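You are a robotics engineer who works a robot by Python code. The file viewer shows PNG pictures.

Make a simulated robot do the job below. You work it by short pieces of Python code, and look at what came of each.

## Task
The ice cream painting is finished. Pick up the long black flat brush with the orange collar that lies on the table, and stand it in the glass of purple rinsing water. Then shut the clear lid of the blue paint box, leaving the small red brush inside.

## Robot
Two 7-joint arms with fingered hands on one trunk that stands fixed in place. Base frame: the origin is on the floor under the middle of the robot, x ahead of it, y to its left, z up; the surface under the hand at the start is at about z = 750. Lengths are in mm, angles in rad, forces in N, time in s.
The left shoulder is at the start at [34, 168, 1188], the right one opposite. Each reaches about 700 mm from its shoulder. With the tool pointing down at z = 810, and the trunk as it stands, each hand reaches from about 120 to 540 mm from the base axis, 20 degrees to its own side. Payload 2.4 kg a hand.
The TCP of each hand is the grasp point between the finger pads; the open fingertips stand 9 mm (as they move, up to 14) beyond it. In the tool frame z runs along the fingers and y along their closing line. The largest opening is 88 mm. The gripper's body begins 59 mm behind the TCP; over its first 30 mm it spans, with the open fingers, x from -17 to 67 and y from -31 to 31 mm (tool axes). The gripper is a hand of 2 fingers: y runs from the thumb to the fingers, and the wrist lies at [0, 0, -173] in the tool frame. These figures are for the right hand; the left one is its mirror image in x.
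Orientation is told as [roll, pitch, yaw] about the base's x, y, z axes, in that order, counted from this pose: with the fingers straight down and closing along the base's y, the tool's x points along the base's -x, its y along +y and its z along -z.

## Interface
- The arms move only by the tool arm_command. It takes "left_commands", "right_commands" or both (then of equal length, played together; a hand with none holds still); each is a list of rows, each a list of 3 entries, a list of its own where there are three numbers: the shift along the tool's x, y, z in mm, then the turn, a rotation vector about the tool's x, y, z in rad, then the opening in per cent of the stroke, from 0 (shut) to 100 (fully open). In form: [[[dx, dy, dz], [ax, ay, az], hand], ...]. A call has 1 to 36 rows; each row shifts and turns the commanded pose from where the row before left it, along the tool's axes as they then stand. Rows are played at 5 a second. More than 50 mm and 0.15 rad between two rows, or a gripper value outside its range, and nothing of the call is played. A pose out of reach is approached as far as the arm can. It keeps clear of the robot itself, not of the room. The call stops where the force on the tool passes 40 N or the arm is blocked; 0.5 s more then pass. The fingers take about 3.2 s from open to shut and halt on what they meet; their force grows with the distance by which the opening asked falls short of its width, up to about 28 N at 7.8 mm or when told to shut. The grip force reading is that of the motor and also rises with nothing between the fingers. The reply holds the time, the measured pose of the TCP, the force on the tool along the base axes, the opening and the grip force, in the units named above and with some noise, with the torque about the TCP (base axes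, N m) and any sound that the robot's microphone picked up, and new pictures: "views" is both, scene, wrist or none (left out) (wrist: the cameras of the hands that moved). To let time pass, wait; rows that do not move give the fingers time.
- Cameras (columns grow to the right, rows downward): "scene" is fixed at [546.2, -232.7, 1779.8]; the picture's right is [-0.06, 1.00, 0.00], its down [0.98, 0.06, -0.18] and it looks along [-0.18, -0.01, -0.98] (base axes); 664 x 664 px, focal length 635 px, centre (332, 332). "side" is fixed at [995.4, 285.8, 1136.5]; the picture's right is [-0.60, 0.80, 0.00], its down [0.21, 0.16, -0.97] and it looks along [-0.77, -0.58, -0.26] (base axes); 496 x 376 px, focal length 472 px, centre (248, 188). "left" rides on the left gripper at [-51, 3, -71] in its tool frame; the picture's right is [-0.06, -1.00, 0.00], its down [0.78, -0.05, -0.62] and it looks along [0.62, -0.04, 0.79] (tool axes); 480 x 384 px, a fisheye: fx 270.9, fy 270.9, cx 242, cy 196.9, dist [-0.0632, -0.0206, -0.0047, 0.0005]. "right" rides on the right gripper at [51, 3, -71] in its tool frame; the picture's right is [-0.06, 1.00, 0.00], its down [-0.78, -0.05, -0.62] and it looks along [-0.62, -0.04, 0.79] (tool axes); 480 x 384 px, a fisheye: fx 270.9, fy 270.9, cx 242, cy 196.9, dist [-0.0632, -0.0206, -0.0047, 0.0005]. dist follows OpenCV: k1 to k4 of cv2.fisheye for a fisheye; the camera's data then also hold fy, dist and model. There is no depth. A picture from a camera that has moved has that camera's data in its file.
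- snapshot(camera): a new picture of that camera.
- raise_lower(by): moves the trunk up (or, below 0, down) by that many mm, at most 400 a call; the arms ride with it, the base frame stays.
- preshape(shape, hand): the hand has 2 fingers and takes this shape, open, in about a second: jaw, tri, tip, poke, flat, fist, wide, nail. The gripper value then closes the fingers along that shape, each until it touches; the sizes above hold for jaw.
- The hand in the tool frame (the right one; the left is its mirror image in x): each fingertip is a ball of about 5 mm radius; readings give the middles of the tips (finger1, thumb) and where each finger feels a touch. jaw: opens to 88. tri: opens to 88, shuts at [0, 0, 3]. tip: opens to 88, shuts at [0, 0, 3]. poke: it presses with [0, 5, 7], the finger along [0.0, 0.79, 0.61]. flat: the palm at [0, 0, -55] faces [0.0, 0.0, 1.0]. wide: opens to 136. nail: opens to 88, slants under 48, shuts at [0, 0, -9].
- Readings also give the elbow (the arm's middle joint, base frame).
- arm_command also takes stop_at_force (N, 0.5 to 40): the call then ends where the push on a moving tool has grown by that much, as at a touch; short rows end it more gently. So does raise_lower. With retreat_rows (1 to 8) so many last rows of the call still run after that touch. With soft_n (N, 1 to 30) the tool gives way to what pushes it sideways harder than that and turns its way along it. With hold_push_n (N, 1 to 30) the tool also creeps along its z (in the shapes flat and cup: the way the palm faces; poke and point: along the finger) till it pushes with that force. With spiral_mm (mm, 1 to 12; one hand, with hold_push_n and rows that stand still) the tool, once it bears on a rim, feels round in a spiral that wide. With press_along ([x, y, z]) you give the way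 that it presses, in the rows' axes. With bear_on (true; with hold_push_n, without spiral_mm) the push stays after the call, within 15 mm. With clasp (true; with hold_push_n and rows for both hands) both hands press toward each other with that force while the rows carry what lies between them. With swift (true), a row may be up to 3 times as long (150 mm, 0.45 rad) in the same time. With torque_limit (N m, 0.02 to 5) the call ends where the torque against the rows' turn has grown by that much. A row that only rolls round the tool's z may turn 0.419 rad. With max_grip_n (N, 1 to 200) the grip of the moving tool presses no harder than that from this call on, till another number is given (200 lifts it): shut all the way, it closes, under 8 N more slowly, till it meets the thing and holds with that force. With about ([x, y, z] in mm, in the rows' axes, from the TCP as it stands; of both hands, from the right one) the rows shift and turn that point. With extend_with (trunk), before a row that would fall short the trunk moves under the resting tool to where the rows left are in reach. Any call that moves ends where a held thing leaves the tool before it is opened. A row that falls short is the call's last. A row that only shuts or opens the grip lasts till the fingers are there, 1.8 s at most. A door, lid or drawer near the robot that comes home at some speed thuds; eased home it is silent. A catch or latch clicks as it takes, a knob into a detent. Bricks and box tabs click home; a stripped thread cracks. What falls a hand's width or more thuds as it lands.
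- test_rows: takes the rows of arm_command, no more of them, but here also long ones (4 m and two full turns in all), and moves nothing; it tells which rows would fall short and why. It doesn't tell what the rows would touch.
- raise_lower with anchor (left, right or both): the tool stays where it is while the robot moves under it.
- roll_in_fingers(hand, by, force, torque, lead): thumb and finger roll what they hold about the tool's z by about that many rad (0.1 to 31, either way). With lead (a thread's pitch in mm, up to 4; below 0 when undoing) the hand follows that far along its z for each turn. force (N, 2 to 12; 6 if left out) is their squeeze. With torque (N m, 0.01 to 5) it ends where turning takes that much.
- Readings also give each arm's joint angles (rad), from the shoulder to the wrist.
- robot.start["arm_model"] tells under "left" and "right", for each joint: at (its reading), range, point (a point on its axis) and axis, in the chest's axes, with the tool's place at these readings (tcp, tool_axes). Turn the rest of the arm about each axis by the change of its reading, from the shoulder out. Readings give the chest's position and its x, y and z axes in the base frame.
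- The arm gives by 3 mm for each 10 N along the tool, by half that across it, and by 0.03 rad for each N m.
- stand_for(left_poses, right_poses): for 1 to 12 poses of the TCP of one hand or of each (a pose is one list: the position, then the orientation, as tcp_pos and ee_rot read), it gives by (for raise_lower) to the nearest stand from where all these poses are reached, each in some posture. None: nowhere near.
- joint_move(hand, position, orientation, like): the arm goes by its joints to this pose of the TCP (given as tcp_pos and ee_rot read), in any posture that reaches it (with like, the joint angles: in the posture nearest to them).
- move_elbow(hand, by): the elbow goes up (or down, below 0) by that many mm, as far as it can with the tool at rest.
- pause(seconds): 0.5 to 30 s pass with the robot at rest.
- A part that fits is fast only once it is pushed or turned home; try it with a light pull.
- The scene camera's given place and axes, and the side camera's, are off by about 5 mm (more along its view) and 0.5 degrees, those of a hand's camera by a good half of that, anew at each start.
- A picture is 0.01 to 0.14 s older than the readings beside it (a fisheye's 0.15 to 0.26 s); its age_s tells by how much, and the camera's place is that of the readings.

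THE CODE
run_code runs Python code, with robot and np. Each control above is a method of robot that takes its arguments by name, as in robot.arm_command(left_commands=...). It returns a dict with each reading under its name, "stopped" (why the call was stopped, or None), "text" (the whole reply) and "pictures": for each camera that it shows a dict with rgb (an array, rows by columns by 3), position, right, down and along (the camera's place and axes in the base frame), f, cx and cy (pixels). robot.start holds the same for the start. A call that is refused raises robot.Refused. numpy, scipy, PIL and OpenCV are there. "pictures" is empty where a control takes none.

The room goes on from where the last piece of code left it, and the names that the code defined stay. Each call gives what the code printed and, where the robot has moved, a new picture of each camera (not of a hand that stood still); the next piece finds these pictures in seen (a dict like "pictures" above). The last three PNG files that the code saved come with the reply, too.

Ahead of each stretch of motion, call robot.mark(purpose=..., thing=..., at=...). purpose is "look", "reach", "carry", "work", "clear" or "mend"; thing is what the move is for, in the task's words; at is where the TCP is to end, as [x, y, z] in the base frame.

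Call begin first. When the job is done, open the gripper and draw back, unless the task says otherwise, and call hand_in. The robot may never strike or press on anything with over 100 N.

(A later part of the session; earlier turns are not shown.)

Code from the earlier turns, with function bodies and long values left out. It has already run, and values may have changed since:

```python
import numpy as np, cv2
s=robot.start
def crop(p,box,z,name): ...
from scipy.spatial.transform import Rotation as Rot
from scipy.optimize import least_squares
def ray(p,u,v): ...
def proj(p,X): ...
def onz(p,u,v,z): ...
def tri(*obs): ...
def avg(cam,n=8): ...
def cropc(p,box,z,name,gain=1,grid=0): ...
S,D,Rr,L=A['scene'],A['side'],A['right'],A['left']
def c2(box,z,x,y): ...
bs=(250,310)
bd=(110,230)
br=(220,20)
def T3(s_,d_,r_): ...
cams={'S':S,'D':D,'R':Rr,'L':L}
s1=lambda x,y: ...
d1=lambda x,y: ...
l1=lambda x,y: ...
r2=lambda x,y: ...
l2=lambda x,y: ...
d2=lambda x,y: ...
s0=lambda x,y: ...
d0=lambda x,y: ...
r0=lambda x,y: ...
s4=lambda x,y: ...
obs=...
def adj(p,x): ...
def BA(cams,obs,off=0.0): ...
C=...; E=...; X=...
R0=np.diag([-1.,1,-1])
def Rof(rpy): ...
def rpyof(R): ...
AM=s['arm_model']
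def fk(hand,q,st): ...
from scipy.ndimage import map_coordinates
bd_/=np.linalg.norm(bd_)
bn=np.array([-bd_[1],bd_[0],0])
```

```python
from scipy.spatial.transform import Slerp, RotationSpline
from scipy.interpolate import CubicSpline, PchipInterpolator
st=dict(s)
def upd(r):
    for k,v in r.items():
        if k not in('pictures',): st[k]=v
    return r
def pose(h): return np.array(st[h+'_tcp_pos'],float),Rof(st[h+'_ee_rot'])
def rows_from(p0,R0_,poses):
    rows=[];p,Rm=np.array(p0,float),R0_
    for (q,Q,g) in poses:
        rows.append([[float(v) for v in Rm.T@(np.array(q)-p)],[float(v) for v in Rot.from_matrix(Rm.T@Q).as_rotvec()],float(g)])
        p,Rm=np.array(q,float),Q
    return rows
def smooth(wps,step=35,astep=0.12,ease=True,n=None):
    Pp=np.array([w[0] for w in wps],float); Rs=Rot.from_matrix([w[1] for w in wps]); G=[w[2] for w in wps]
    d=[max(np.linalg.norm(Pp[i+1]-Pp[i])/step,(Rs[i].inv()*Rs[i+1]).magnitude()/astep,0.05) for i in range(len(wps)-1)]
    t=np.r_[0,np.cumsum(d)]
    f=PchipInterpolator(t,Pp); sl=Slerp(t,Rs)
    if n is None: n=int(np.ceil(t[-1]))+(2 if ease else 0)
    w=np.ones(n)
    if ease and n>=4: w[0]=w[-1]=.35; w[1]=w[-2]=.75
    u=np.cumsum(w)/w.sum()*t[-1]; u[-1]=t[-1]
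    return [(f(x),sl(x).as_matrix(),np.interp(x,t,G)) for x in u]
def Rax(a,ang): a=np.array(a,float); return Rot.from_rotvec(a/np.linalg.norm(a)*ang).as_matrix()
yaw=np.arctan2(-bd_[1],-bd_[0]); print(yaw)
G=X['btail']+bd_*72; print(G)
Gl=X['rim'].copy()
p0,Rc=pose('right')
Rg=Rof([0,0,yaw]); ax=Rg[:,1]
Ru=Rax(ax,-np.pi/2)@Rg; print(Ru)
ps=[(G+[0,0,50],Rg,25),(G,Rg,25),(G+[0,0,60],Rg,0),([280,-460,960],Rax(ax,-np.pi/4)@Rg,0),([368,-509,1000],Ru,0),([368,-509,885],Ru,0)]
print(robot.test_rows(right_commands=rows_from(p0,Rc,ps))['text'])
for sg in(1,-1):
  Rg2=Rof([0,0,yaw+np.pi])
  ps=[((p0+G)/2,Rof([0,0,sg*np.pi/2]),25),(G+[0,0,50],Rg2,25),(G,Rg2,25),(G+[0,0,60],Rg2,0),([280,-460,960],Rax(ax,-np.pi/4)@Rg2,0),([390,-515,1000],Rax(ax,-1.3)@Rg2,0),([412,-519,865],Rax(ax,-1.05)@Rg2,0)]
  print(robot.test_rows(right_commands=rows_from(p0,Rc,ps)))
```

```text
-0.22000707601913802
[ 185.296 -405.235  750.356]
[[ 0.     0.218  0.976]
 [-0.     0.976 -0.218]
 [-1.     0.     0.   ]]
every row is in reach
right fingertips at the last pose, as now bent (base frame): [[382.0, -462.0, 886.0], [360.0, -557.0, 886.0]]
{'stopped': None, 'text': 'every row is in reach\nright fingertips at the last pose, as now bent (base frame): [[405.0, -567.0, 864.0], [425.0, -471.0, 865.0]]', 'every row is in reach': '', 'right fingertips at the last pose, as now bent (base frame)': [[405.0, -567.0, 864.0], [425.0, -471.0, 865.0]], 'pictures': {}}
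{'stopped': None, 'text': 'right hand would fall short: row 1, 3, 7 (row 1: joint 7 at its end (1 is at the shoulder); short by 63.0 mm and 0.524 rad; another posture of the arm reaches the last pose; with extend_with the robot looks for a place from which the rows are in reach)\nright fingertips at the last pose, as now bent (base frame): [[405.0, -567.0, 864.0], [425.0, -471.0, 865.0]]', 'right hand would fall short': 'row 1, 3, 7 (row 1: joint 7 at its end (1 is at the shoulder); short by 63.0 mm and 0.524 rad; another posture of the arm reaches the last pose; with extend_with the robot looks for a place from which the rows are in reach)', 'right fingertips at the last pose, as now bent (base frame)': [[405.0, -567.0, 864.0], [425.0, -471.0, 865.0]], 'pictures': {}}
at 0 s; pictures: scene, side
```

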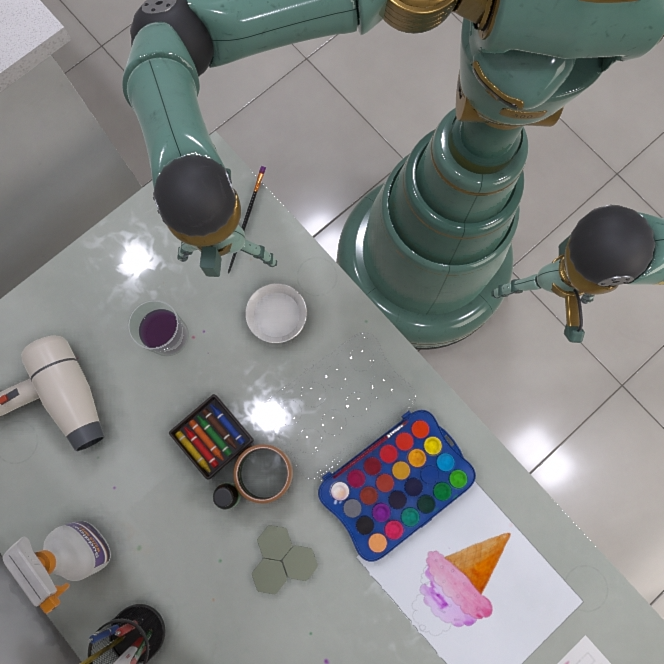

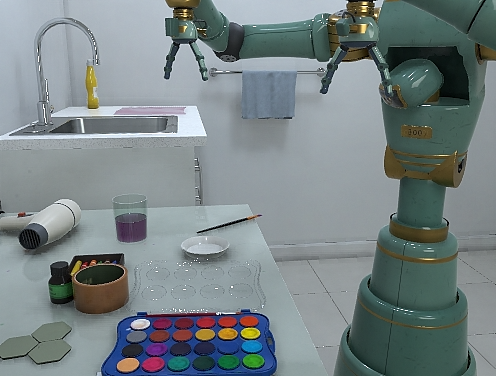

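```python
def show(r,h='right'):
    print(r['text'])
robot.mark(purpose='reach',thing='long black flat brush with the orange collar',at=[float(G[0]),float(G[1]),752.])
r=upd(robot.preshape(shape='nail',hand='right'))
p0,Rc=pose('right')
tgt=np.array([G[0],G[1],795.])
ps=smooth([(p0,Rc,100),(tgt+[8,3,60],Rg,30),(tgt,Rg,24)],step=36)
print(len(ps))
r=upd(robot.arm_command(right_commands=rows_from(p0,Rc,ps)))
show(r)
```

```text
12
time_s: 4.5
left_tcp_pos: [359.2, -6.8, 1094.3]
left_ee_rot: [0.002, 0.003, -0.003]
left_wrist_force: [-0.1, -0.4, -0.5]
left_moment: [0.03, -0.01, 0.01]
left_gripper_width: 87.9
left_grip_force: 0.1
left_shape: jaw
left_fingertips: [[0.1, 48.8, 3.5], [0.3, -49.7, 3.2]]
left_joint angles: [1.496, 0.271, -1.108, 1.759, 1.518, -2.012, 3.016]
left_elbow: [300.1, 215.2, 1165.2]
right_tcp_pos: [187.6, -405.3, 797.3]
right_ee_rot: [0.001, 0.0, -0.223]
right_wrist_force: [-0.5, -1.0, -0.4]
right_moment: [0.01, 0.01, -0.01]
right_gripper_width: 20.1
right_grip_force: 0.0
right_shape: nail
right_fingertips: [[0.1, 16.4, -8.6], [0.3, -16.2, -9.2]]
right_joint angles: [0.63, 1.62, -1.534, 1.868, -1.908, 0.649, 2.21]
right_elbow: [45.7, -440.2, 1176.0]
right joints allow a turn about the tool's z of: [0.698, -5.236]
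trunk travel left (down, up): [-417.0, 432.0]
chest position: [17.7, -2.3, 1189.5]
chest axes: [[0.9983, 0.0001, -0.059], [0.0, 1.0, 0.0016], [0.059, -0.0016, 0.9983]]
at 4 s; pictures: scene, right, side
```

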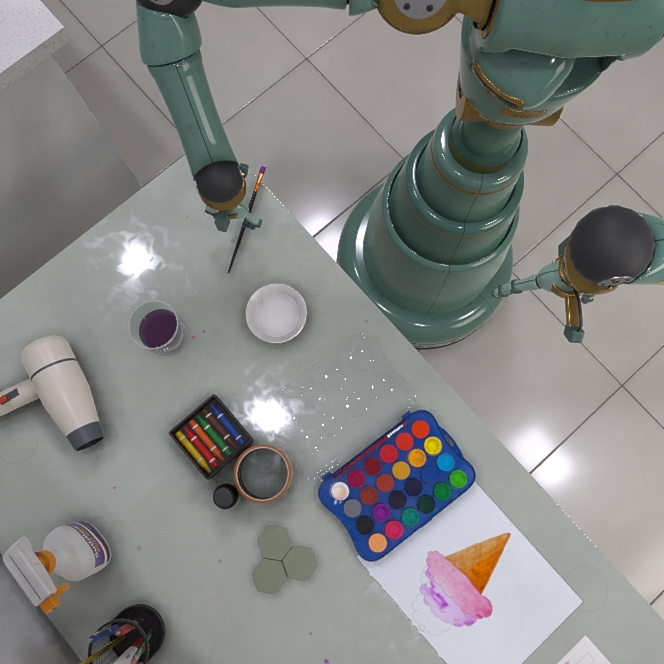

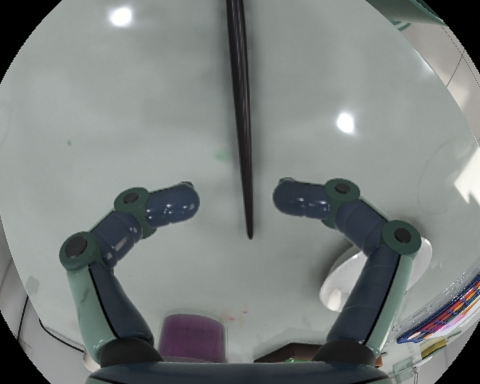

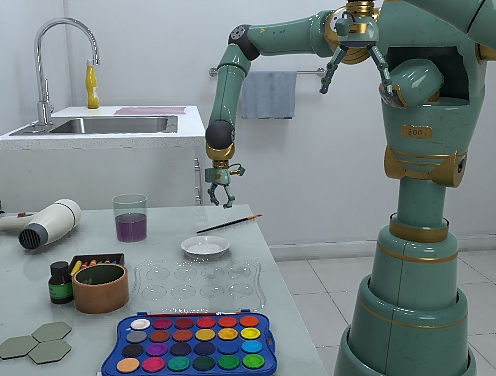

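```python
R1=avg('right',3); p1,Rc1=pose('right')
cropc(R1,(130,0,370,260),4,'a.png',1,20)
print(R1['position'],Rc1.T@(R1['position']-p1))
for t in st['right_fingertips']: print('tip',proj(R1,p1+Rc1@np.array(t)))
g=R1['rgb'].mean(2)
for v in (5,30,60,90,120,150,180,210,230):
    row=g[v,215:265]; idx=np.where(row<95)[0]; a_,b_=idx.min()+215-.5,idx.max()+215+.5
    Pa,Pb=onz(R1,a_,v,752),onz(R1,b_,v,752); m=(Pa+Pb)/2
    print(v,m,Rc1.T@(m-p1),np.linalg.norm(Pa-Pb))
print(onz(R1,251.5,239.5,750),onz(R1,251.5,239.5,753))
```

```text
[ 138.5 -393.1  869. ] [ 50.582   1.111 -71.699]
tip [302.795 196.909]
tip [195.006 202.801]
5 [ 129.274 -393.31   752.   ] [59.533 -1.251 45.299] 9.485882945727727
30 [ 141.025 -396.771  752.   ] [47.308 -2.028 45.298] 9.576445134597149
60 [ 154.943 -399.576  752.   ] [33.114 -1.686 45.298] 12.3557802740442
90 [ 168.906 -402.565  752.   ] [18.836 -1.513 45.299] 7.932625465399652
120 [ 183.352 -405.855  752.   ] [ 4.02  -1.526 45.298] 7.379988847473388
150 [ 198.881 -409.613  752.   ] [-11.955  -1.757  45.298] 7.32720567034881
180 [ 216.405 -413.293  752.   ] [-29.86   -1.47   45.299] 6.290396177152441
210 [ 236.711 -417.813  752.   ] [-50.662  -1.387  45.299] 5.714054820241216
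230 [ 252.501 -421.518  752.   ] [-66.88   -1.508  45.299] 4.8925238967380675
[ 263.234 -423.052  750.   ] [ 260.089 -422.297  753.   ]
at 4 s; pictures: a.png
```

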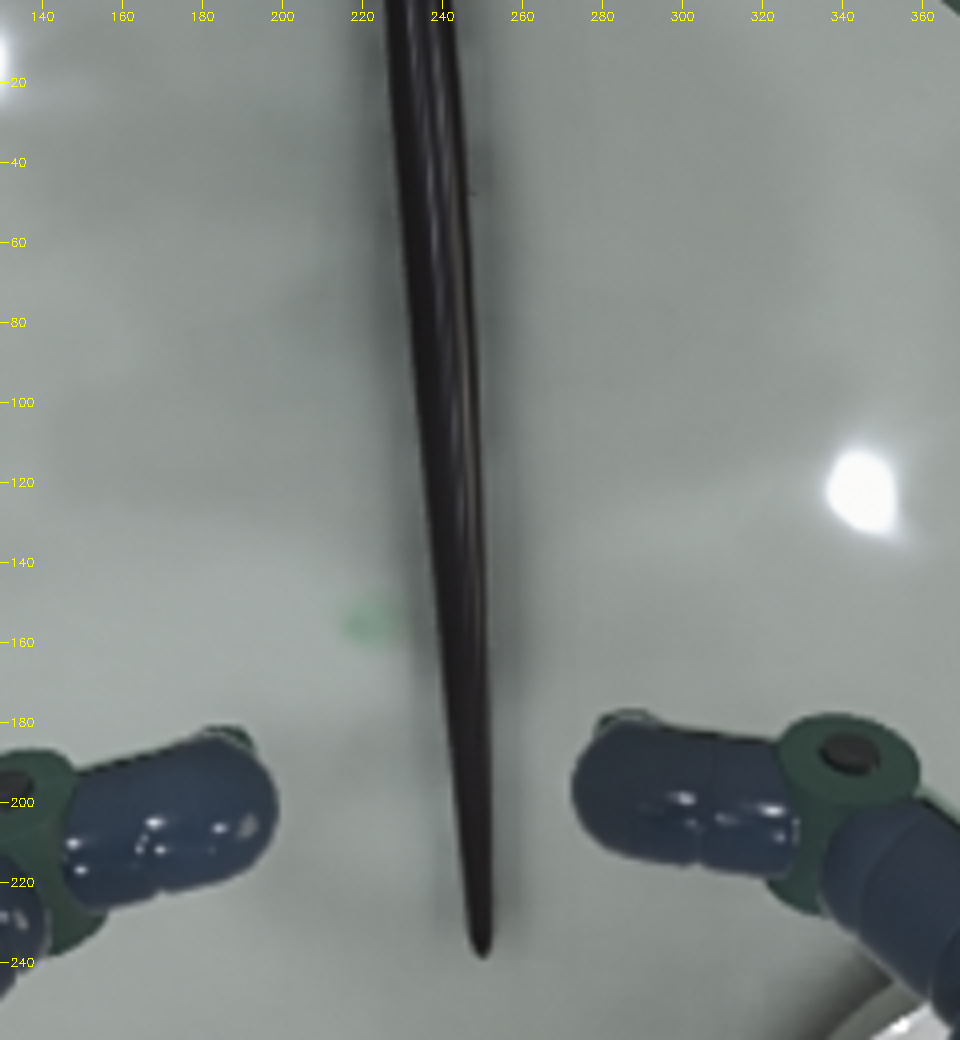

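```python
p0,Rc=pose('right')
rows=[[[0,1.5,16],[0,0,0],24],[[0,1.0,14],[0,0,0],24],[[0,0,9],[0,0,0],24],[[0,0,5],[0,0,0],24]]
r=upd(robot.arm_command(right_commands=rows,stop_at_force=3))
print(r['stopped'],r['right_tcp_pos'],r['right_wrist_force'])
r=upd(robot.arm_command(right_commands=[[[0,0,0],[0,0,0],24]]*3,hold_push_n=3))
def brief(r,h='right'):
    print('\n'.join(l for l in r['text'].split('\n') if not l.startswith(('left' if h=='right' else 'right','chest','trunk'))))
brief(r)
```

```text
None [184.7, -403.2, 753.0] [0.2, 0.3, 0.4]
time_s: 7.6
right_tcp_pos: [185.4, -402.5, 749.4]
right_ee_rot: [0.001, 0.0, -0.223]
right_wrist_force: [0.5, -0.4, -0.4]
right_mean force: [0.08, 0.14, -0.12]
right_moment: [0.03, 0.03, 0.01]
right_gripper_width: 20.1
right_grip_force: 0.1
right_shape: nail
right_fingertips: [[0.1, 16.4, -8.6], [0.3, -16.2, -9.2]]
right_joint angles: [0.569, 1.475, -1.569, 1.714, -1.965, 0.56, 2.251]
right_elbow: [58.0, -435.1, 1142.5]
right joints allow a turn about the tool's z of: [0.698, -5.236]
at 8 s; pictures: scene, right, side
```

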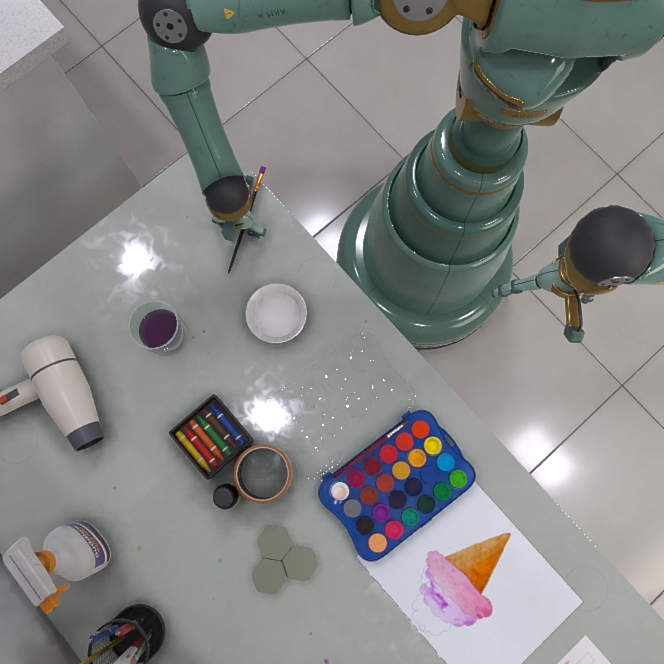

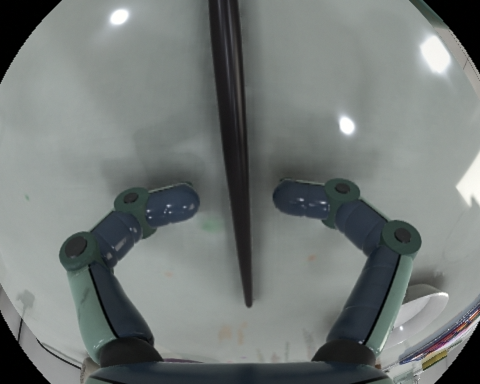

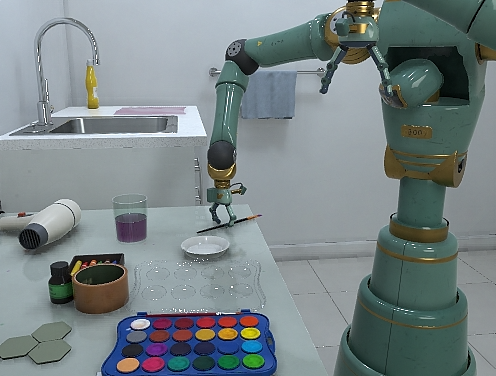

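```python
for i in range(3):
    r=upd(robot.arm_command(right_commands=[[[0,0,0],[0,0,0],24]]*5,hold_push_n=3))
    print(r['right_tcp_pos'],r['right_wrist_force'],r.get('right_mean force'))
    if r['right_wrist_force'][2]>1.6: break
if r['right_wrist_force'][2]>1.6:
    ztouch=r['right_tcp_pos'][2]
    r=upd(robot.arm_command(right_commands=[[[0,0,0],[0,0,0],0]]*3,hold_push_n=3,max_grip_n=5))
brief(r)
```

```text
[183.9, -403.0, 746.9] [-0.5, -0.4, 2.3] [0.12, 0.12, 0.43]
time_s: 10.5
right_tcp_pos: [185.1, -402.5, 745.9]
right_ee_rot: [0.001, 0.0, -0.223]
right_wrist_force: [0.4, -1.4, 3.2]
right_mean force: [0.26, 0.35, 1.99]
right_moment: [0.01, 0.02, 0.02]
right_gripper_width: 4.5
right_grip_force: 5.1
right_shape: nail
right_fingertips: [[0.2, 5.0, -10.6], [0.1, -8.5, -10.2]]
right_touch: [[-0.1, 3.6, -7.6], [0.3, -5.1, -8.4]]
right_joint angles: [0.562, 1.459, -1.571, 1.693, -1.967, 0.552, 2.25]
right_elbow: [60.6, -435.9, 1136.6]
right joints allow a turn about the tool's z of: [0.698, -5.236]
at 11 s; pictures: scene, right, side
```

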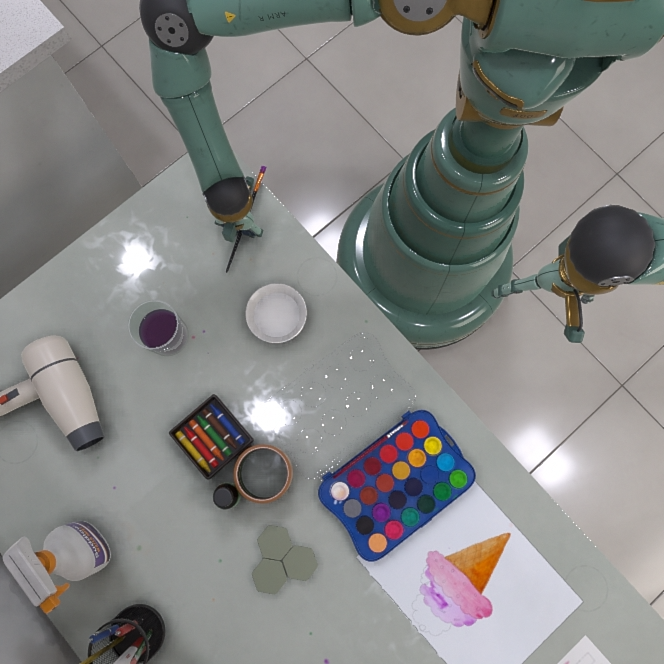

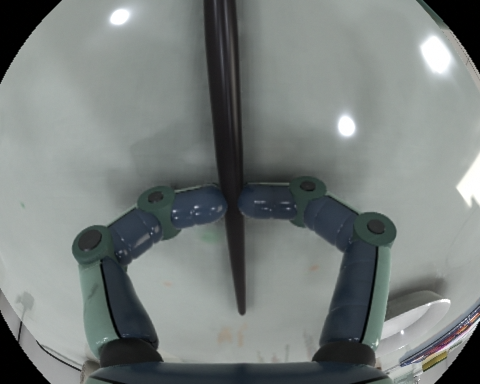

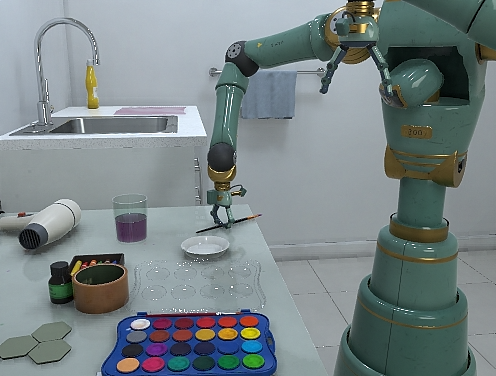

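```python
robot.mark(purpose='carry',thing='long black flat brush, to the glass of purple rinsing water',at=[375.,-510.,890.])
r=upd(robot.arm_command(right_commands=[[[0,0,-8],[0,0,0],0]]*5))
brief(r)
R2=avg('right',2); cropc(R2,(150,120,330,330),5,'a.png',1,20)
D2=avg('side',3); cropc(D2,(170,150,290,260),7,'b.png',1,20)
```

```text
time_s: 12.0
right_tcp_pos: [184.4, -402.8, 784.1]
right_ee_rot: [0.001, 0.0, -0.223]
right_wrist_force: [0.0, 0.1, -0.5]
right_moment: [-0.02, -0.01, 0.0]
right_gripper_width: 3.3
right_grip_force: 4.7
right_shape: nail
right_fingertips: [[0.3, 6.2, -8.8], [0.1, -8.5, -10.2]]
right_touch: [[0.1, 2.5, -5.7], [0.8, -4.0, -6.8]]
right_joint angles: [0.592, 1.58, -1.532, 1.833, -1.939, 0.62, 2.238]
right_elbow: [47.5, -437.1, 1167.2]
right joints allow a turn about the tool's z of: [0.698, -5.236]
at 12 s; pictures: scene, right, side, a.png, b.png
```

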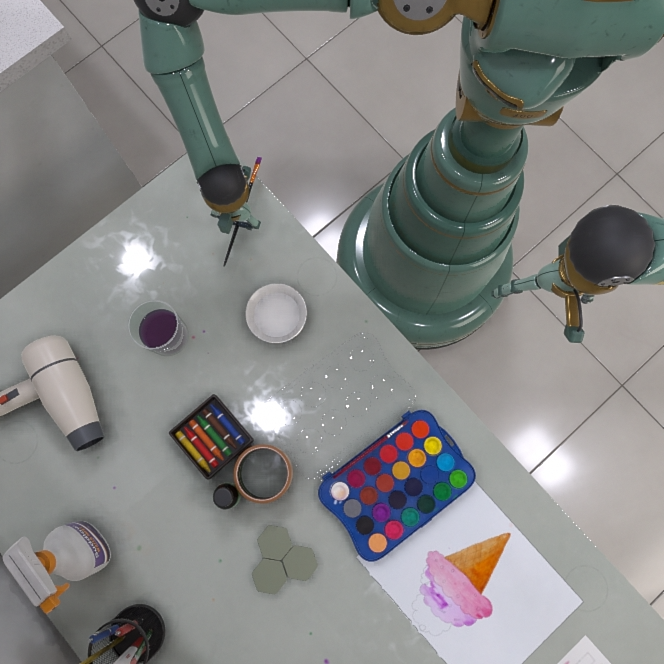

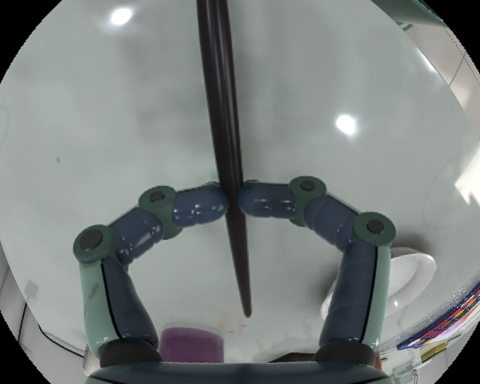

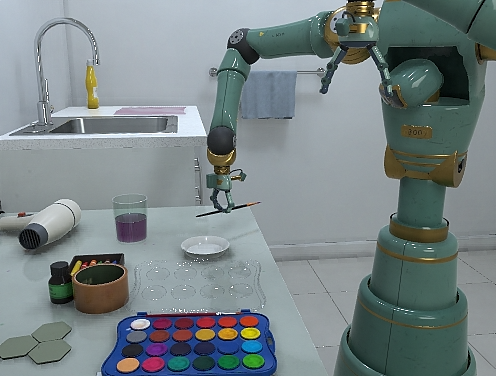

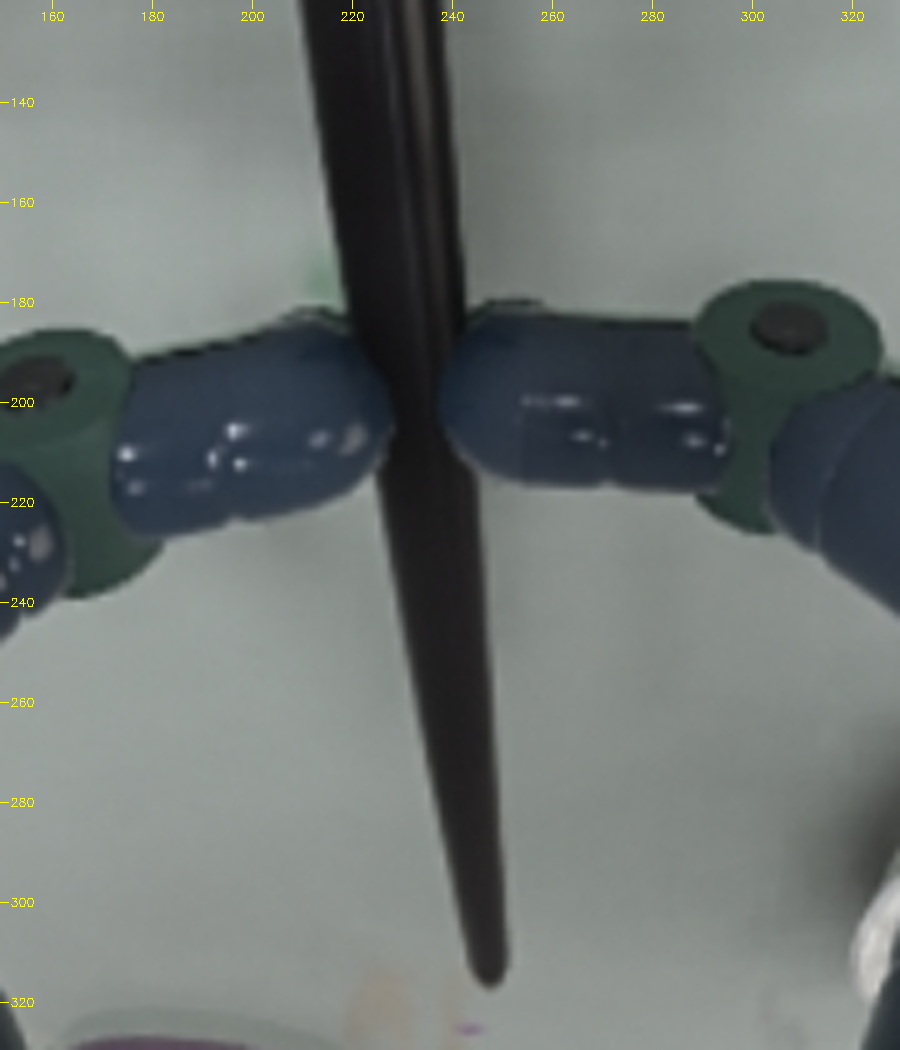

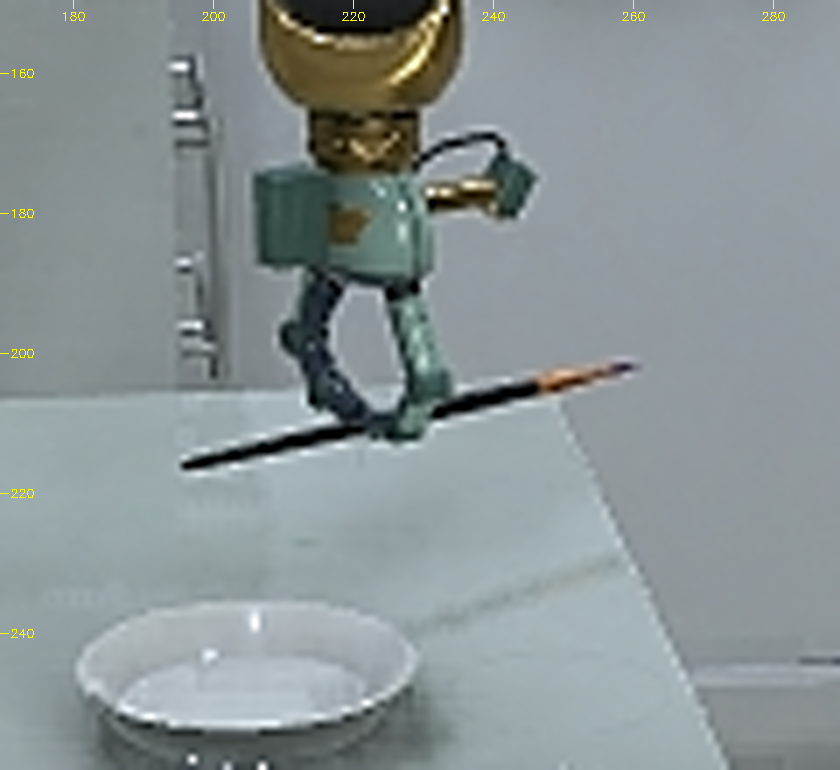

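```python
p0,Rc=pose('right'); ax=Rc[:,1].copy(); ax[2]=0
Rt=lambda d:Rax(ax,-np.radians(d))@Rc
fw=Rt(90)[:,2]
end=np.array([368,-508,1003.])+fw*6
ps=smooth([(p0,Rc,0),([202,-413,852],Rt(20),0),([290,-462,966],Rt(60),0),(end,Rt(90),0)],step=24,astep=0.1)
rows=rows_from(p0,Rc,ps); print(len(rows))
t=robot.test_rows(right_commands=rows)['text']; print(t)
if t.startswith('every'):
    r=upd(robot.arm_command(right_commands=rows)); brief(r)
    S3=avg('scene',3); D3=avg('side',3)
    cropc(S3,(70,240,220,370),6,'a.png',1,20); cropc(D3,(70,60,220,255),5,'b.png',1,20)
```

```text
18
right hand would fall short: row 17, 18 (row 17: joint 3, 5 at its end (1 is at the shoulder); short by 3.0 mm and 0.017 rad; another posture of the arm reaches the last pose; with extend_with the robot looks for a place from which the rows are in reach)
right fingertips at the last pose, as now bent (base frame): [[367.0, -500.0, 1004.0], [363.0, -514.0, 1004.0]]
at 12 s; pictures: scene, side
```

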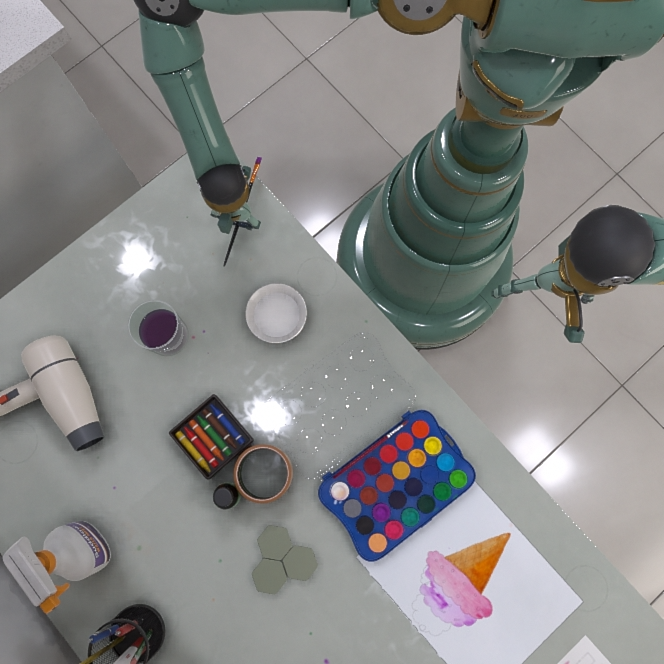

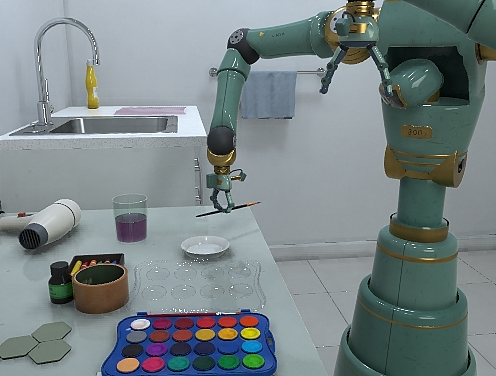

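```python
def ik_path(hand,poses,q0,stt,w_mid=0.0):
    q=np.array(q0,float); lo,hi=np.array(AM[hand]['range']).T; out=[]
    for (p,Rm,*_) in poses:
        qp=q.copy()
        def res(x):
            pp,RR,_=fk(hand,x,stt)
            return np.r_[(pp-p),200*Rot.from_matrix(RR.T@Rm).as_rotvec(),1.0*(x-qp),w_mid*((2*x-lo-hi)/(hi-lo))**3]
        sol=least_squares(res,np.clip(q,lo+1e-4,hi-1e-4),bounds=(lo,hi)); q=sol.x
        pp,RR,pts=fk(hand,q,stt); out.append((q.copy(),np.linalg.norm(pp-p),Rot.from_matrix(RR.T@Rm).magnitude(),pts))
    return out
Z=np.array([0,0,1.])
def carry(dy):
    Ry=lambda f:Rax(Z,dy*f)
    Re=Ry(1)@Rt(90); fw=Re[:,2]; end=np.array([368,-508,1003.])+fw*6
    ps=smooth([(p0,Rc,0),([202,-413,852],Ry(.3)@Rt(20),0),([290,-462,966],Ry(.75)@Rt(60),0),(end,Re,0)],step=24,astep=0.1)
    return ps,end,Re
for dy in(-0.7,-0.5,-0.3,0,0.3,0.5,0.7):
    ps,end,Re=carry(dy)
    more=[(end-Z*d,Re,0) for d in(30,60,90,115)]
    print(dy,robot.test_rows(right_commands=rows_from(p0,Rc,ps+more))['text'].split('\n')[0])
    o=ik_path('right',ps+more,st['right_joint angles'],st)
    for i in(5,9,13,len(ps)-1,-1): print('   ',o[i][0],round(o[i][1],1),o[i][3][3])
```

```text
-0.7 right hand would fall short: row 13, 14, 15, 16, 17, 18, 19, 20, 21, 22, 23, 24 (row 13: joint 2, 5 at its end (1 is at the shoulder); short by 17.0 mm and 0.105 rad; another posture of the arm reaches the last pose; with extend_with the robot looks for a place from which the rows are in reach)
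    [ 0.998  1.853 -1.851  2.162 -2.637  0.6    3.002] 0.0 [ -11.148 -435.372 1212.04 ]
    [ 1.727  2.038 -2.252  2.276 -2.862  0.887  2.991] 0.0 [ -66.669 -419.377 1161.267]
    [ 2.681  2.566 -2.438  2.196 -2.862  1.042  2.2  ] 9.9 [ -55.246 -330.452  989.606]
    [ 2.967  2.566 -2.462  1.807 -2.862  0.508  1.927] 31.4 [   4.936 -330.031  972.211]
    [ 2.952  2.566 -2.566  1.48  -2.862  0.205  1.941] 62.8 [   2.894 -328.1    971.062]
-0.5 right hand would fall short: row 14, 15, 16, 17, 18, 19, 20, 21, 22, 23 (row 14: joint 2, 5 at its end (1 is at the shoulder); short by 17.0 mm and 0.105 rad; another posture of the arm reaches the last pose; with extend_with the robot looks for a place from which the rows are in reach)
    [ 0.945  1.874 -1.806  2.168 -2.693  0.55   3.002] 0.0 [ -13.078 -434.392 1218.554]
    [ 1.754  2.087 -2.239  2.251 -2.862  0.764  2.875] 0.0 [ -77.966 -414.086 1157.34 ]
    [ 2.664  2.566 -2.448  2.142 -2.862  0.84   2.131] 4.8 [ -58.554 -330.282  990.978]
    [ 2.963  2.566 -2.504  1.775 -2.862  0.392  1.914] 19.3 [   4.62  -329.263  971.682]
    [ 2.901  2.566 -2.566  1.505 -2.594  0.133  1.677] 56.7 [  -8.109 -328.1    972.91 ]
-0.3 right hand would fall short: row 16, 17, 19, 20, 21, 22 (row 16: joint 2, 5 at its end (1 is at the shoulder); short by 17.0 mm and 0.087 rad; another posture of the arm reaches the last pose; with extend_with the robot looks for a place from which the rows are in reach)
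    [ 0.891  1.895 -1.762  2.166 -2.754  0.484  3.002] 0.0 [ -14.778 -433.197 1225.64 ]
    [ 1.721  2.107 -2.195  2.208 -2.862  0.599  2.798] 0.0 [ -83.164 -412.16  1161.533]
    [ 2.589  2.492 -2.468  2.062 -2.862  0.586  2.166] 0.0 [ -65.844 -345.439 1008.266]
    [ 2.919  2.566 -2.536  1.766 -2.862  0.265  1.929] 5.0 [  -4.455 -328.664  972.65 ]
    [ 2.947  2.566 -2.566  1.375 -1.055  0.215  0.091] 41.4 [   1.828 -328.1    971.216]
0 right hand would fall short: row 17, 18, 19, 20, 21, 22 (row 17: joint 3, 5 at its end (1 is at the shoulder); short by 3.0 mm and 0.017 rad; another posture of the arm reaches the last pose; with extend_with the robot looks for a place from which the rows are in reach)
    [ 0.896  1.911 -1.77   2.135 -2.699  0.38   2.839] 0.0 [ -18.29  -432.177 1228.078]
    [ 1.474  2.07  -2.044  2.125 -2.862  0.309  2.779] 0.0 [ -74.915 -417.409 1192.774]
    [ 2.183  2.197 -2.385  1.938 -2.862  0.17   2.47 ] 0.0 [ -77.383 -398.373 1096.064]
    [ 2.61   2.273 -2.566  1.695 -2.862 -0.046  2.28 ] 10.5 [ -37.515 -384.342 1040.014]
    [ 2.967  2.566 -2.566  1.264 -0.777  0.487 -0.23 ] 20.8 [   6.279 -328.1    970.608]
0.3 every row is in reach
    [ 0.859  1.915 -1.746  2.097 -2.584  0.28   2.633] 0.0 [ -16.868 -432.001 1231.01 ]
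    [ 1.26   2.033 -1.915  2.024 -2.753  0.037  2.628] 0.0 [ -60.586 -421.857 1215.048]
    [ 1.853  2.015 -2.255  1.764 -2.745 -0.239  2.47 ] 0.0 [ -56.828 -421.642 1150.117]
    [ 1.916  1.683 -2.566  1.407 -2.019 -0.781  1.978] 0.0 [  25.555 -438.708 1162.297]
    [ 1.06   1.129 -2.498  0.893 -1.369 -1.35   1.976] 0.0 [ 132.194 -405.682 1100.125]
0.5 every row is in reach
    [ 0.772  1.895 -1.688  2.07  -2.463  0.243  2.479] 0.0 [  -8.298 -433.311 1232.206]
    [ 0.975  1.996 -1.752  1.979 -2.548 -0.103  2.43 ] 0.0 [ -38.4   -425.784 1237.548]
    [ 1.216  1.894 -1.883  1.705 -2.468 -0.483  2.305] 0.0 [ -25.725 -433.002 1205.479]
    [ 1.265  1.555 -2.039  1.189 -2.169 -1.037  2.218] 0.0 [  56.218 -438.326 1167.035]
    [ 0.731  1.042 -2.046  0.464 -1.76  -1.403  2.28 ] 0.0 [ 122.435 -389.471 1057.94 ]
0.7 right hand would fall short: row 23, 24 (row 23: the arm is stretched; short by 13.0 mm and 0.0 rad; the last pose is in reach with the trunk moved by -150.0 mm; with extend_with the robot looks for a place from which the rows are in reach)
    [ 0.686  1.876 -1.626  2.047 -2.343  0.224  2.329] 0.0 [   0.098 -434.487 1232.338]
    [ 0.635  1.973 -1.547  1.941 -2.412 -0.231  2.305] 0.0 [  -9.803 -427.894 1256.592]
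    [ 0.697  1.872 -1.53   1.648 -2.455 -0.654  2.31 ] 0.0 [   2.367 -434.707 1232.683]
    [ 0.774  1.438 -1.484  0.898 -2.445 -1.258  2.46 ] 0.0 [  76.926 -432.743 1142.973]
    [ 0.593  0.968 -1.466  0.211 -2.372 -1.483  2.482] 13.4 [ 126.196 -375.573 1039.141]
at 12 s; pictures: scene, side
```

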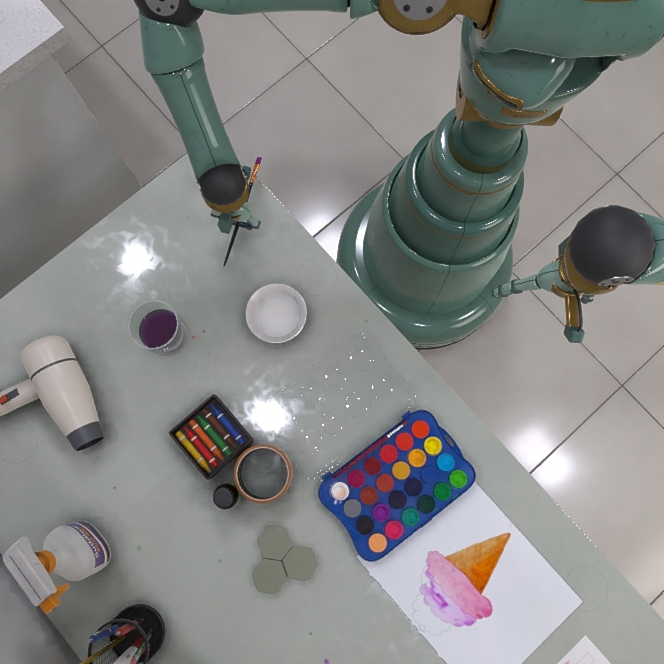

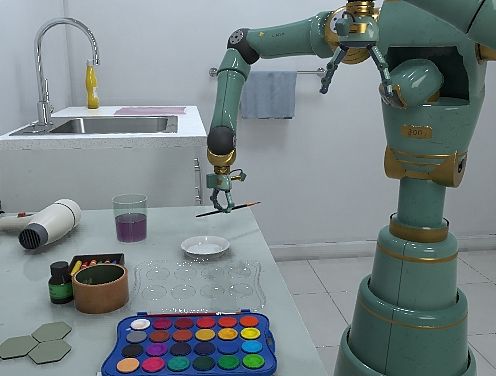

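```python
Re=Rax(Z,0.35)@Rt(90); fw=Re[:,2]; end=np.array([368,-508,1003.])+fw*6
ps=smooth([(p0,Rc,0),([202,-413,852],Rax(Z,0.17)@Rt(20),0),([290,-464,966],Rax(Z,0.37)@Rt(60),0),(end,Re,0)],step=24,astep=0.1)
lf=np.cross(Z,fw)
more=[(end-Z*d,Re,0) for d in(30,60)]+[(end+lf*20-Z*105,Rax(fw,-0.26)@Re,0),(end+lf*41-Z*134,Rax(fw,-0.52)@Re,0)]
t=robot.test_rows(right_commands=rows_from(p0,Rc,ps+more))['text']; print(t)
o=ik_path('right',ps+more,st['right_joint angles'],st)
for x in o[::2]: print('   ',x[0],round(x[1],1),x[3][3])
if t.startswith('every'):
    r=upd(robot.arm_command(right_commands=rows_from(p0,Rc,ps))); brief(r)
    S3=avg('scene',3); D3=avg('side',3)
    cropc(S3,(70,240,220,370),6,'a.png',1,20); cropc(D3,(70,60,220,255),5,'b.png',1,20)
```

```text
every row is in reach
right fingertips at the last pose, as now bent (base frame): [[359.0, -461.0, 867.0], [360.0, -474.0, 874.0]]
    [ 0.592  1.597 -1.533  1.853 -1.971  0.597  2.252] 0.0 [  45.1   -439.354 1171.747]
    [ 0.606  1.719 -1.556  1.972 -2.15   0.467  2.333] 0.0 [  27.374 -439.817 1199.983]
    [ 0.688  1.837 -1.628  2.051 -2.363  0.325  2.42 ] 0.0 [   6.078 -436.408 1223.964]
    [ 0.82   1.934 -1.713  2.063 -2.479  0.159  2.444] 0.0 [ -17.829 -430.777 1237.04 ]
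    [ 0.91   1.987 -1.734  2.019 -2.513 -0.016  2.418] 0.0 [ -32.899 -426.6   1240.951]
    [ 1.006  1.988 -1.757  1.926 -2.519 -0.191  2.384] 0.0 [ -38.249 -426.468 1234.032]
    [ 1.147  1.943 -1.834  1.801 -2.469 -0.358  2.305] 0.0 [ -34.828 -429.867 1216.384]
    [ 1.313  1.864 -1.961  1.667 -2.314 -0.512  2.169] 0.0 [ -20.788 -434.504 1195.468]
    [ 1.389  1.727 -2.073  1.486 -2.115 -0.732  2.055] 0.0 [  12.95  -439.189 1180.207]
    [ 1.382  1.62  -2.123  1.357 -1.993 -0.884  2.021] 0.0 [  39.997 -439.559 1172.368]
    [ 1.165  1.397 -2.212  1.136 -1.756 -1.133  1.963] 0.0 [  87.627 -430.891 1143.628]
    [ 0.902  1.171 -2.193  1.016 -1.536 -1.295  1.316] 0.0 [ 117.478 -408.691 1093.381]
time_s: 16.7
right_tcp_pos: [375.4, -504.6, 1003.5]
right_ee_rot: [-1.845, -1.565, 1.977]
right_wrist_force: [0.5, -0.4, -0.6]
right_moment: [-0.04, 0.02, 0.02]
right_gripper_width: 2.3
right_grip_force: 4.8
right_shape: nail
right_fingertips: [[0.2, 4.9, -9.0], [0.1, -8.8, -9.1]]
right_touch: [[1.7, 1.9, -6.3], [-0.2, -3.9, -7.1]]
right_joint angles: [1.276, 1.641, -2.009, 1.395, -1.993, -0.878, 2.002]
right_elbow: [36.6, -440.5, 1175.3]
right joints allow a turn about the tool's z of: [0.873, -4.887]
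at 17 s; pictures: scene, right, side, a.png, b.png
```

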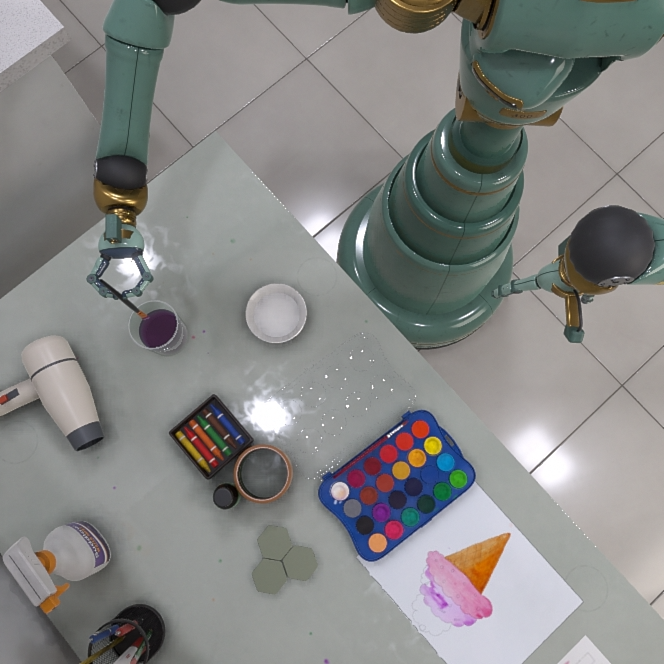

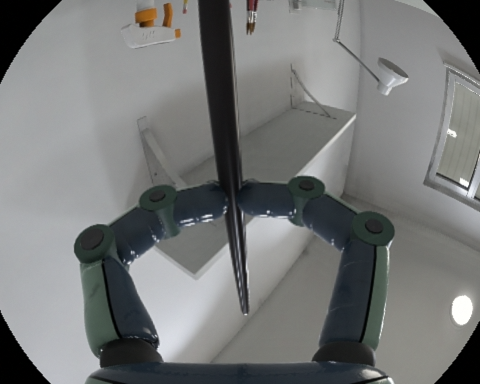

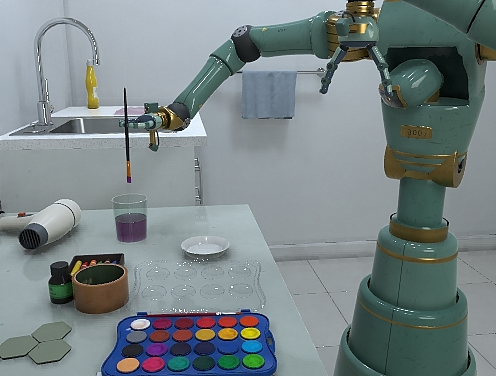

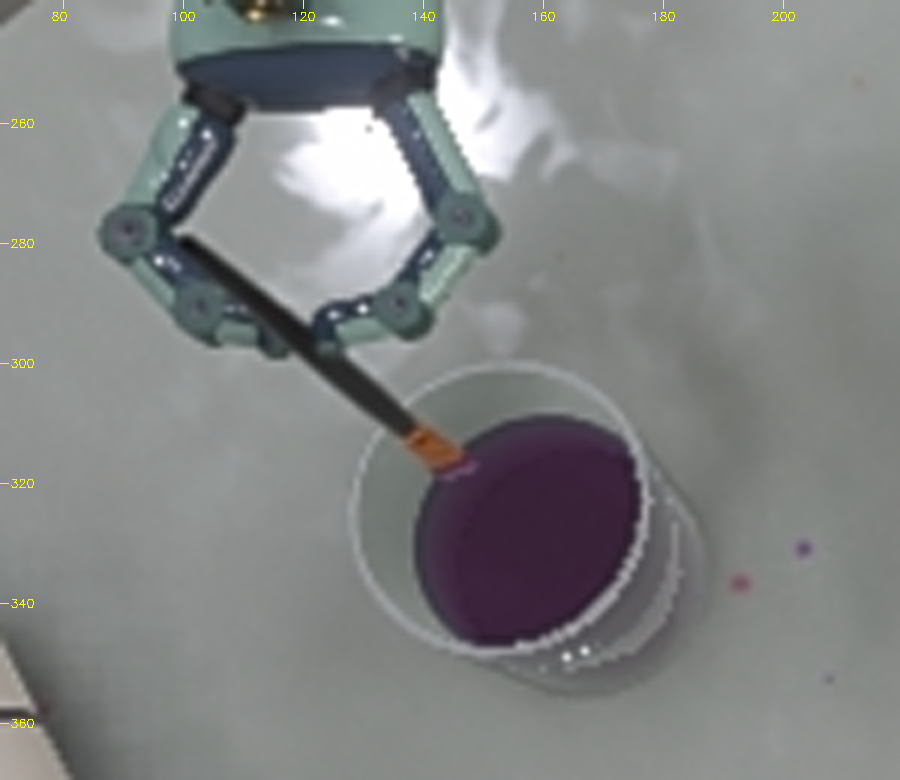

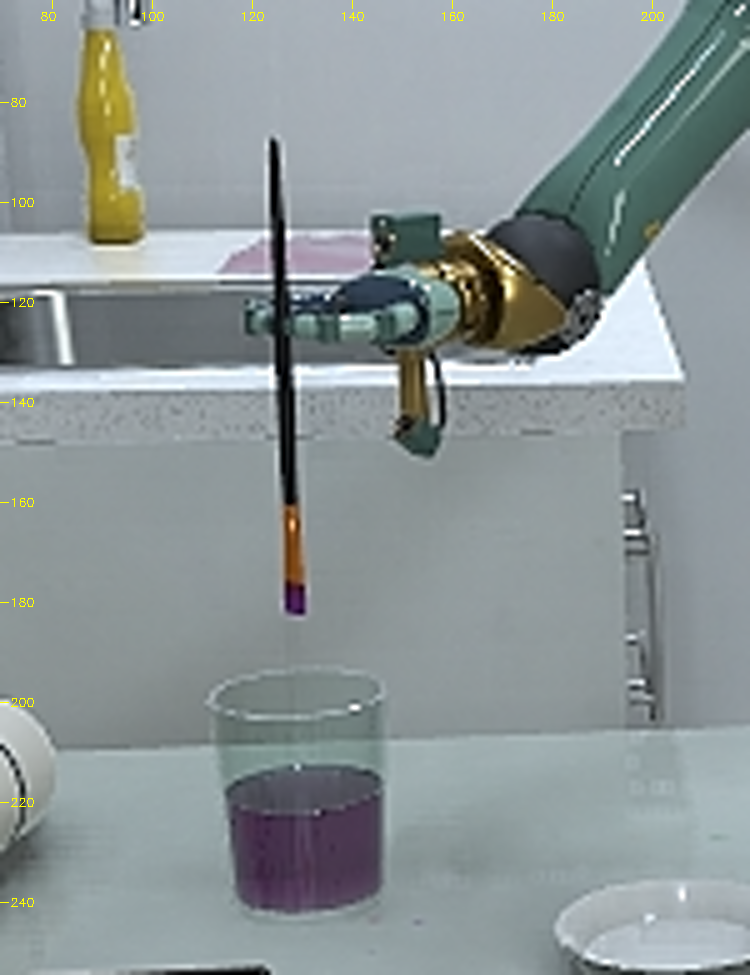

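```python
CS,CD=C['S'],C['D']
s3=lambda x,y:c2((70,240),6,x,y); d3=lambda x,y:c2((70,60),5,x,y)
tip=tri((CS,*s3(461,476)),(CD,*d3(296,614)));fer=tri((CS,*s3(449,465)),(CD,*d3(294,584)));tail=tri((CS,*s3(184,239)),(CD,*d3(273,139)))
print(tip,fer,tail,np.linalg.norm(tip[0]-tail[0]))
p0,Rc=pose('right')
print(Rc.T@(tip[0]-p0),Rc.T@(tail[0]-p0))
print('rim',X['rim'])
# glass profile
for (x,y) in[(236,895),(381,893),(226,790),(385,787),(207,695),(386,690)]:
    o,d=ray(CD,*d3(x,y)); t=((X['rim']-o)[:2]@d[:2])/(d[:2]@d[:2]); P_=o+d*t; print(P_,np.linalg.norm((P_-X['rim'])[:2]))
for (x,y) in[(305,910),(305,920),(305,812)]:
    o,d=ray(CD,*d3(x,y)); t=((X['rim']-o)[:2]@d[:2])/(d[:2]@d[:2])-32/np.linalg.norm(d[:2]); print(o+d*t)
```

```text
(array([ 367.354, -509.222,  878.183]), [0.2, 0.2]) (array([ 367.689, -508.413,  891.654]), [0.1, 0.1]) (array([ 364.415, -506.364, 1078.166]), [0.6, 0.6]) 200.02526539350097
[125.322  -2.823  -8.781] [-74.68   -0.719 -11.005]
rim [ 367.947 -508.959  841.961]
[ 394.431 -528.583  753.008] 32.96230928047249
[ 345.525 -490.105  747.892] 29.295243272436608
[ 395.151 -529.08   801.801] 33.83708177333867
[ 342.278 -487.185  797.561] 33.6602223660628
[ 399.171 -531.822  845.276] 38.69955478582934
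[ 340.228 -485.316  842.078] 36.431970638389004
[ 390.904 -486.302  755.066]
[ 391.124 -486.474  750.485]
[ 388.774 -484.632  799.419]
at 17 s; pictures: none, as the robot has not moved
```

```python
tt=Rc.T@(tip[0]-p0); fw=Rc[:,2].copy(); fw[2]=0; fw/=np.linalg.norm(fw); lf=np.cross(Z,fw)
gc=np.array([X['rim'][0],X['rim'][1],0])
def bp(lat,z,deg):
    Rm=Rax(fw,-np.radians(deg))@Rc
    return (gc+lf*lat+Z*z-Rm@tt,Rm,0)
wps=[(p0,Rc,0),bp(-1,830,4),bp(-10,785,17),bp(-19,763,27)]
ps=smooth(wps,step=16,astep=0.07)
last=[bp(-20,760,27.7),bp(-21,757,28.3)]
print(len(ps),last[-1][0])
robot.mark(purpose='carry',thing='long black flat brush, into the glass of purple rinsing water',at=[float(v) for v in last[-1][0]])
rows=rows_from(p0,Rc,ps+last)
t=robot.test_rows(right_commands=rows)['text']; print(t)
if t.startswith('every'):
    r=upd(robot.arm_command(right_commands=rows)); brief(r)
    S3=avg('scene',3); D3=avg('side',3)
    cropc(S3,(100,240,250,370),6,'a.png',1,20); cropc(D3,(80,130,220,255),7,'b.png',1,20)
```

```text
11 [ 370.993 -466.677  865.669]
every row is in reach
right fingertips at the last pose, as now bent (base frame): [[360.0, -464.0, 864.0], [362.0, -476.0, 870.0]]
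time_s: 19.6
right_tcp_pos: [370.4, -466.4, 866.6]
right_ee_rot: [-1.577, -1.072, 1.712]
right_wrist_force: [0.8, -0.4, 0.3]
right_moment: [-0.03, 0.03, -0.01]
right_gripper_width: 2.3
right_grip_force: 4.4
right_shape: nail
right_fingertips: [[0.2, 4.9, -9.0], [0.1, -8.8, -9.1]]
right_touch: [[1.3, 2.5, -6.1], [0.0, -4.6, -6.8]]
right_joint angles: [0.85, 1.183, -2.105, 1.014, -1.583, -1.283, 1.339]
right_elbow: [113.0, -408.9, 1089.5]
right joints allow a turn about the tool's z of: [1.571, -4.363]
at 20 s; pictures: scene, right, side, a.png, b.png
```

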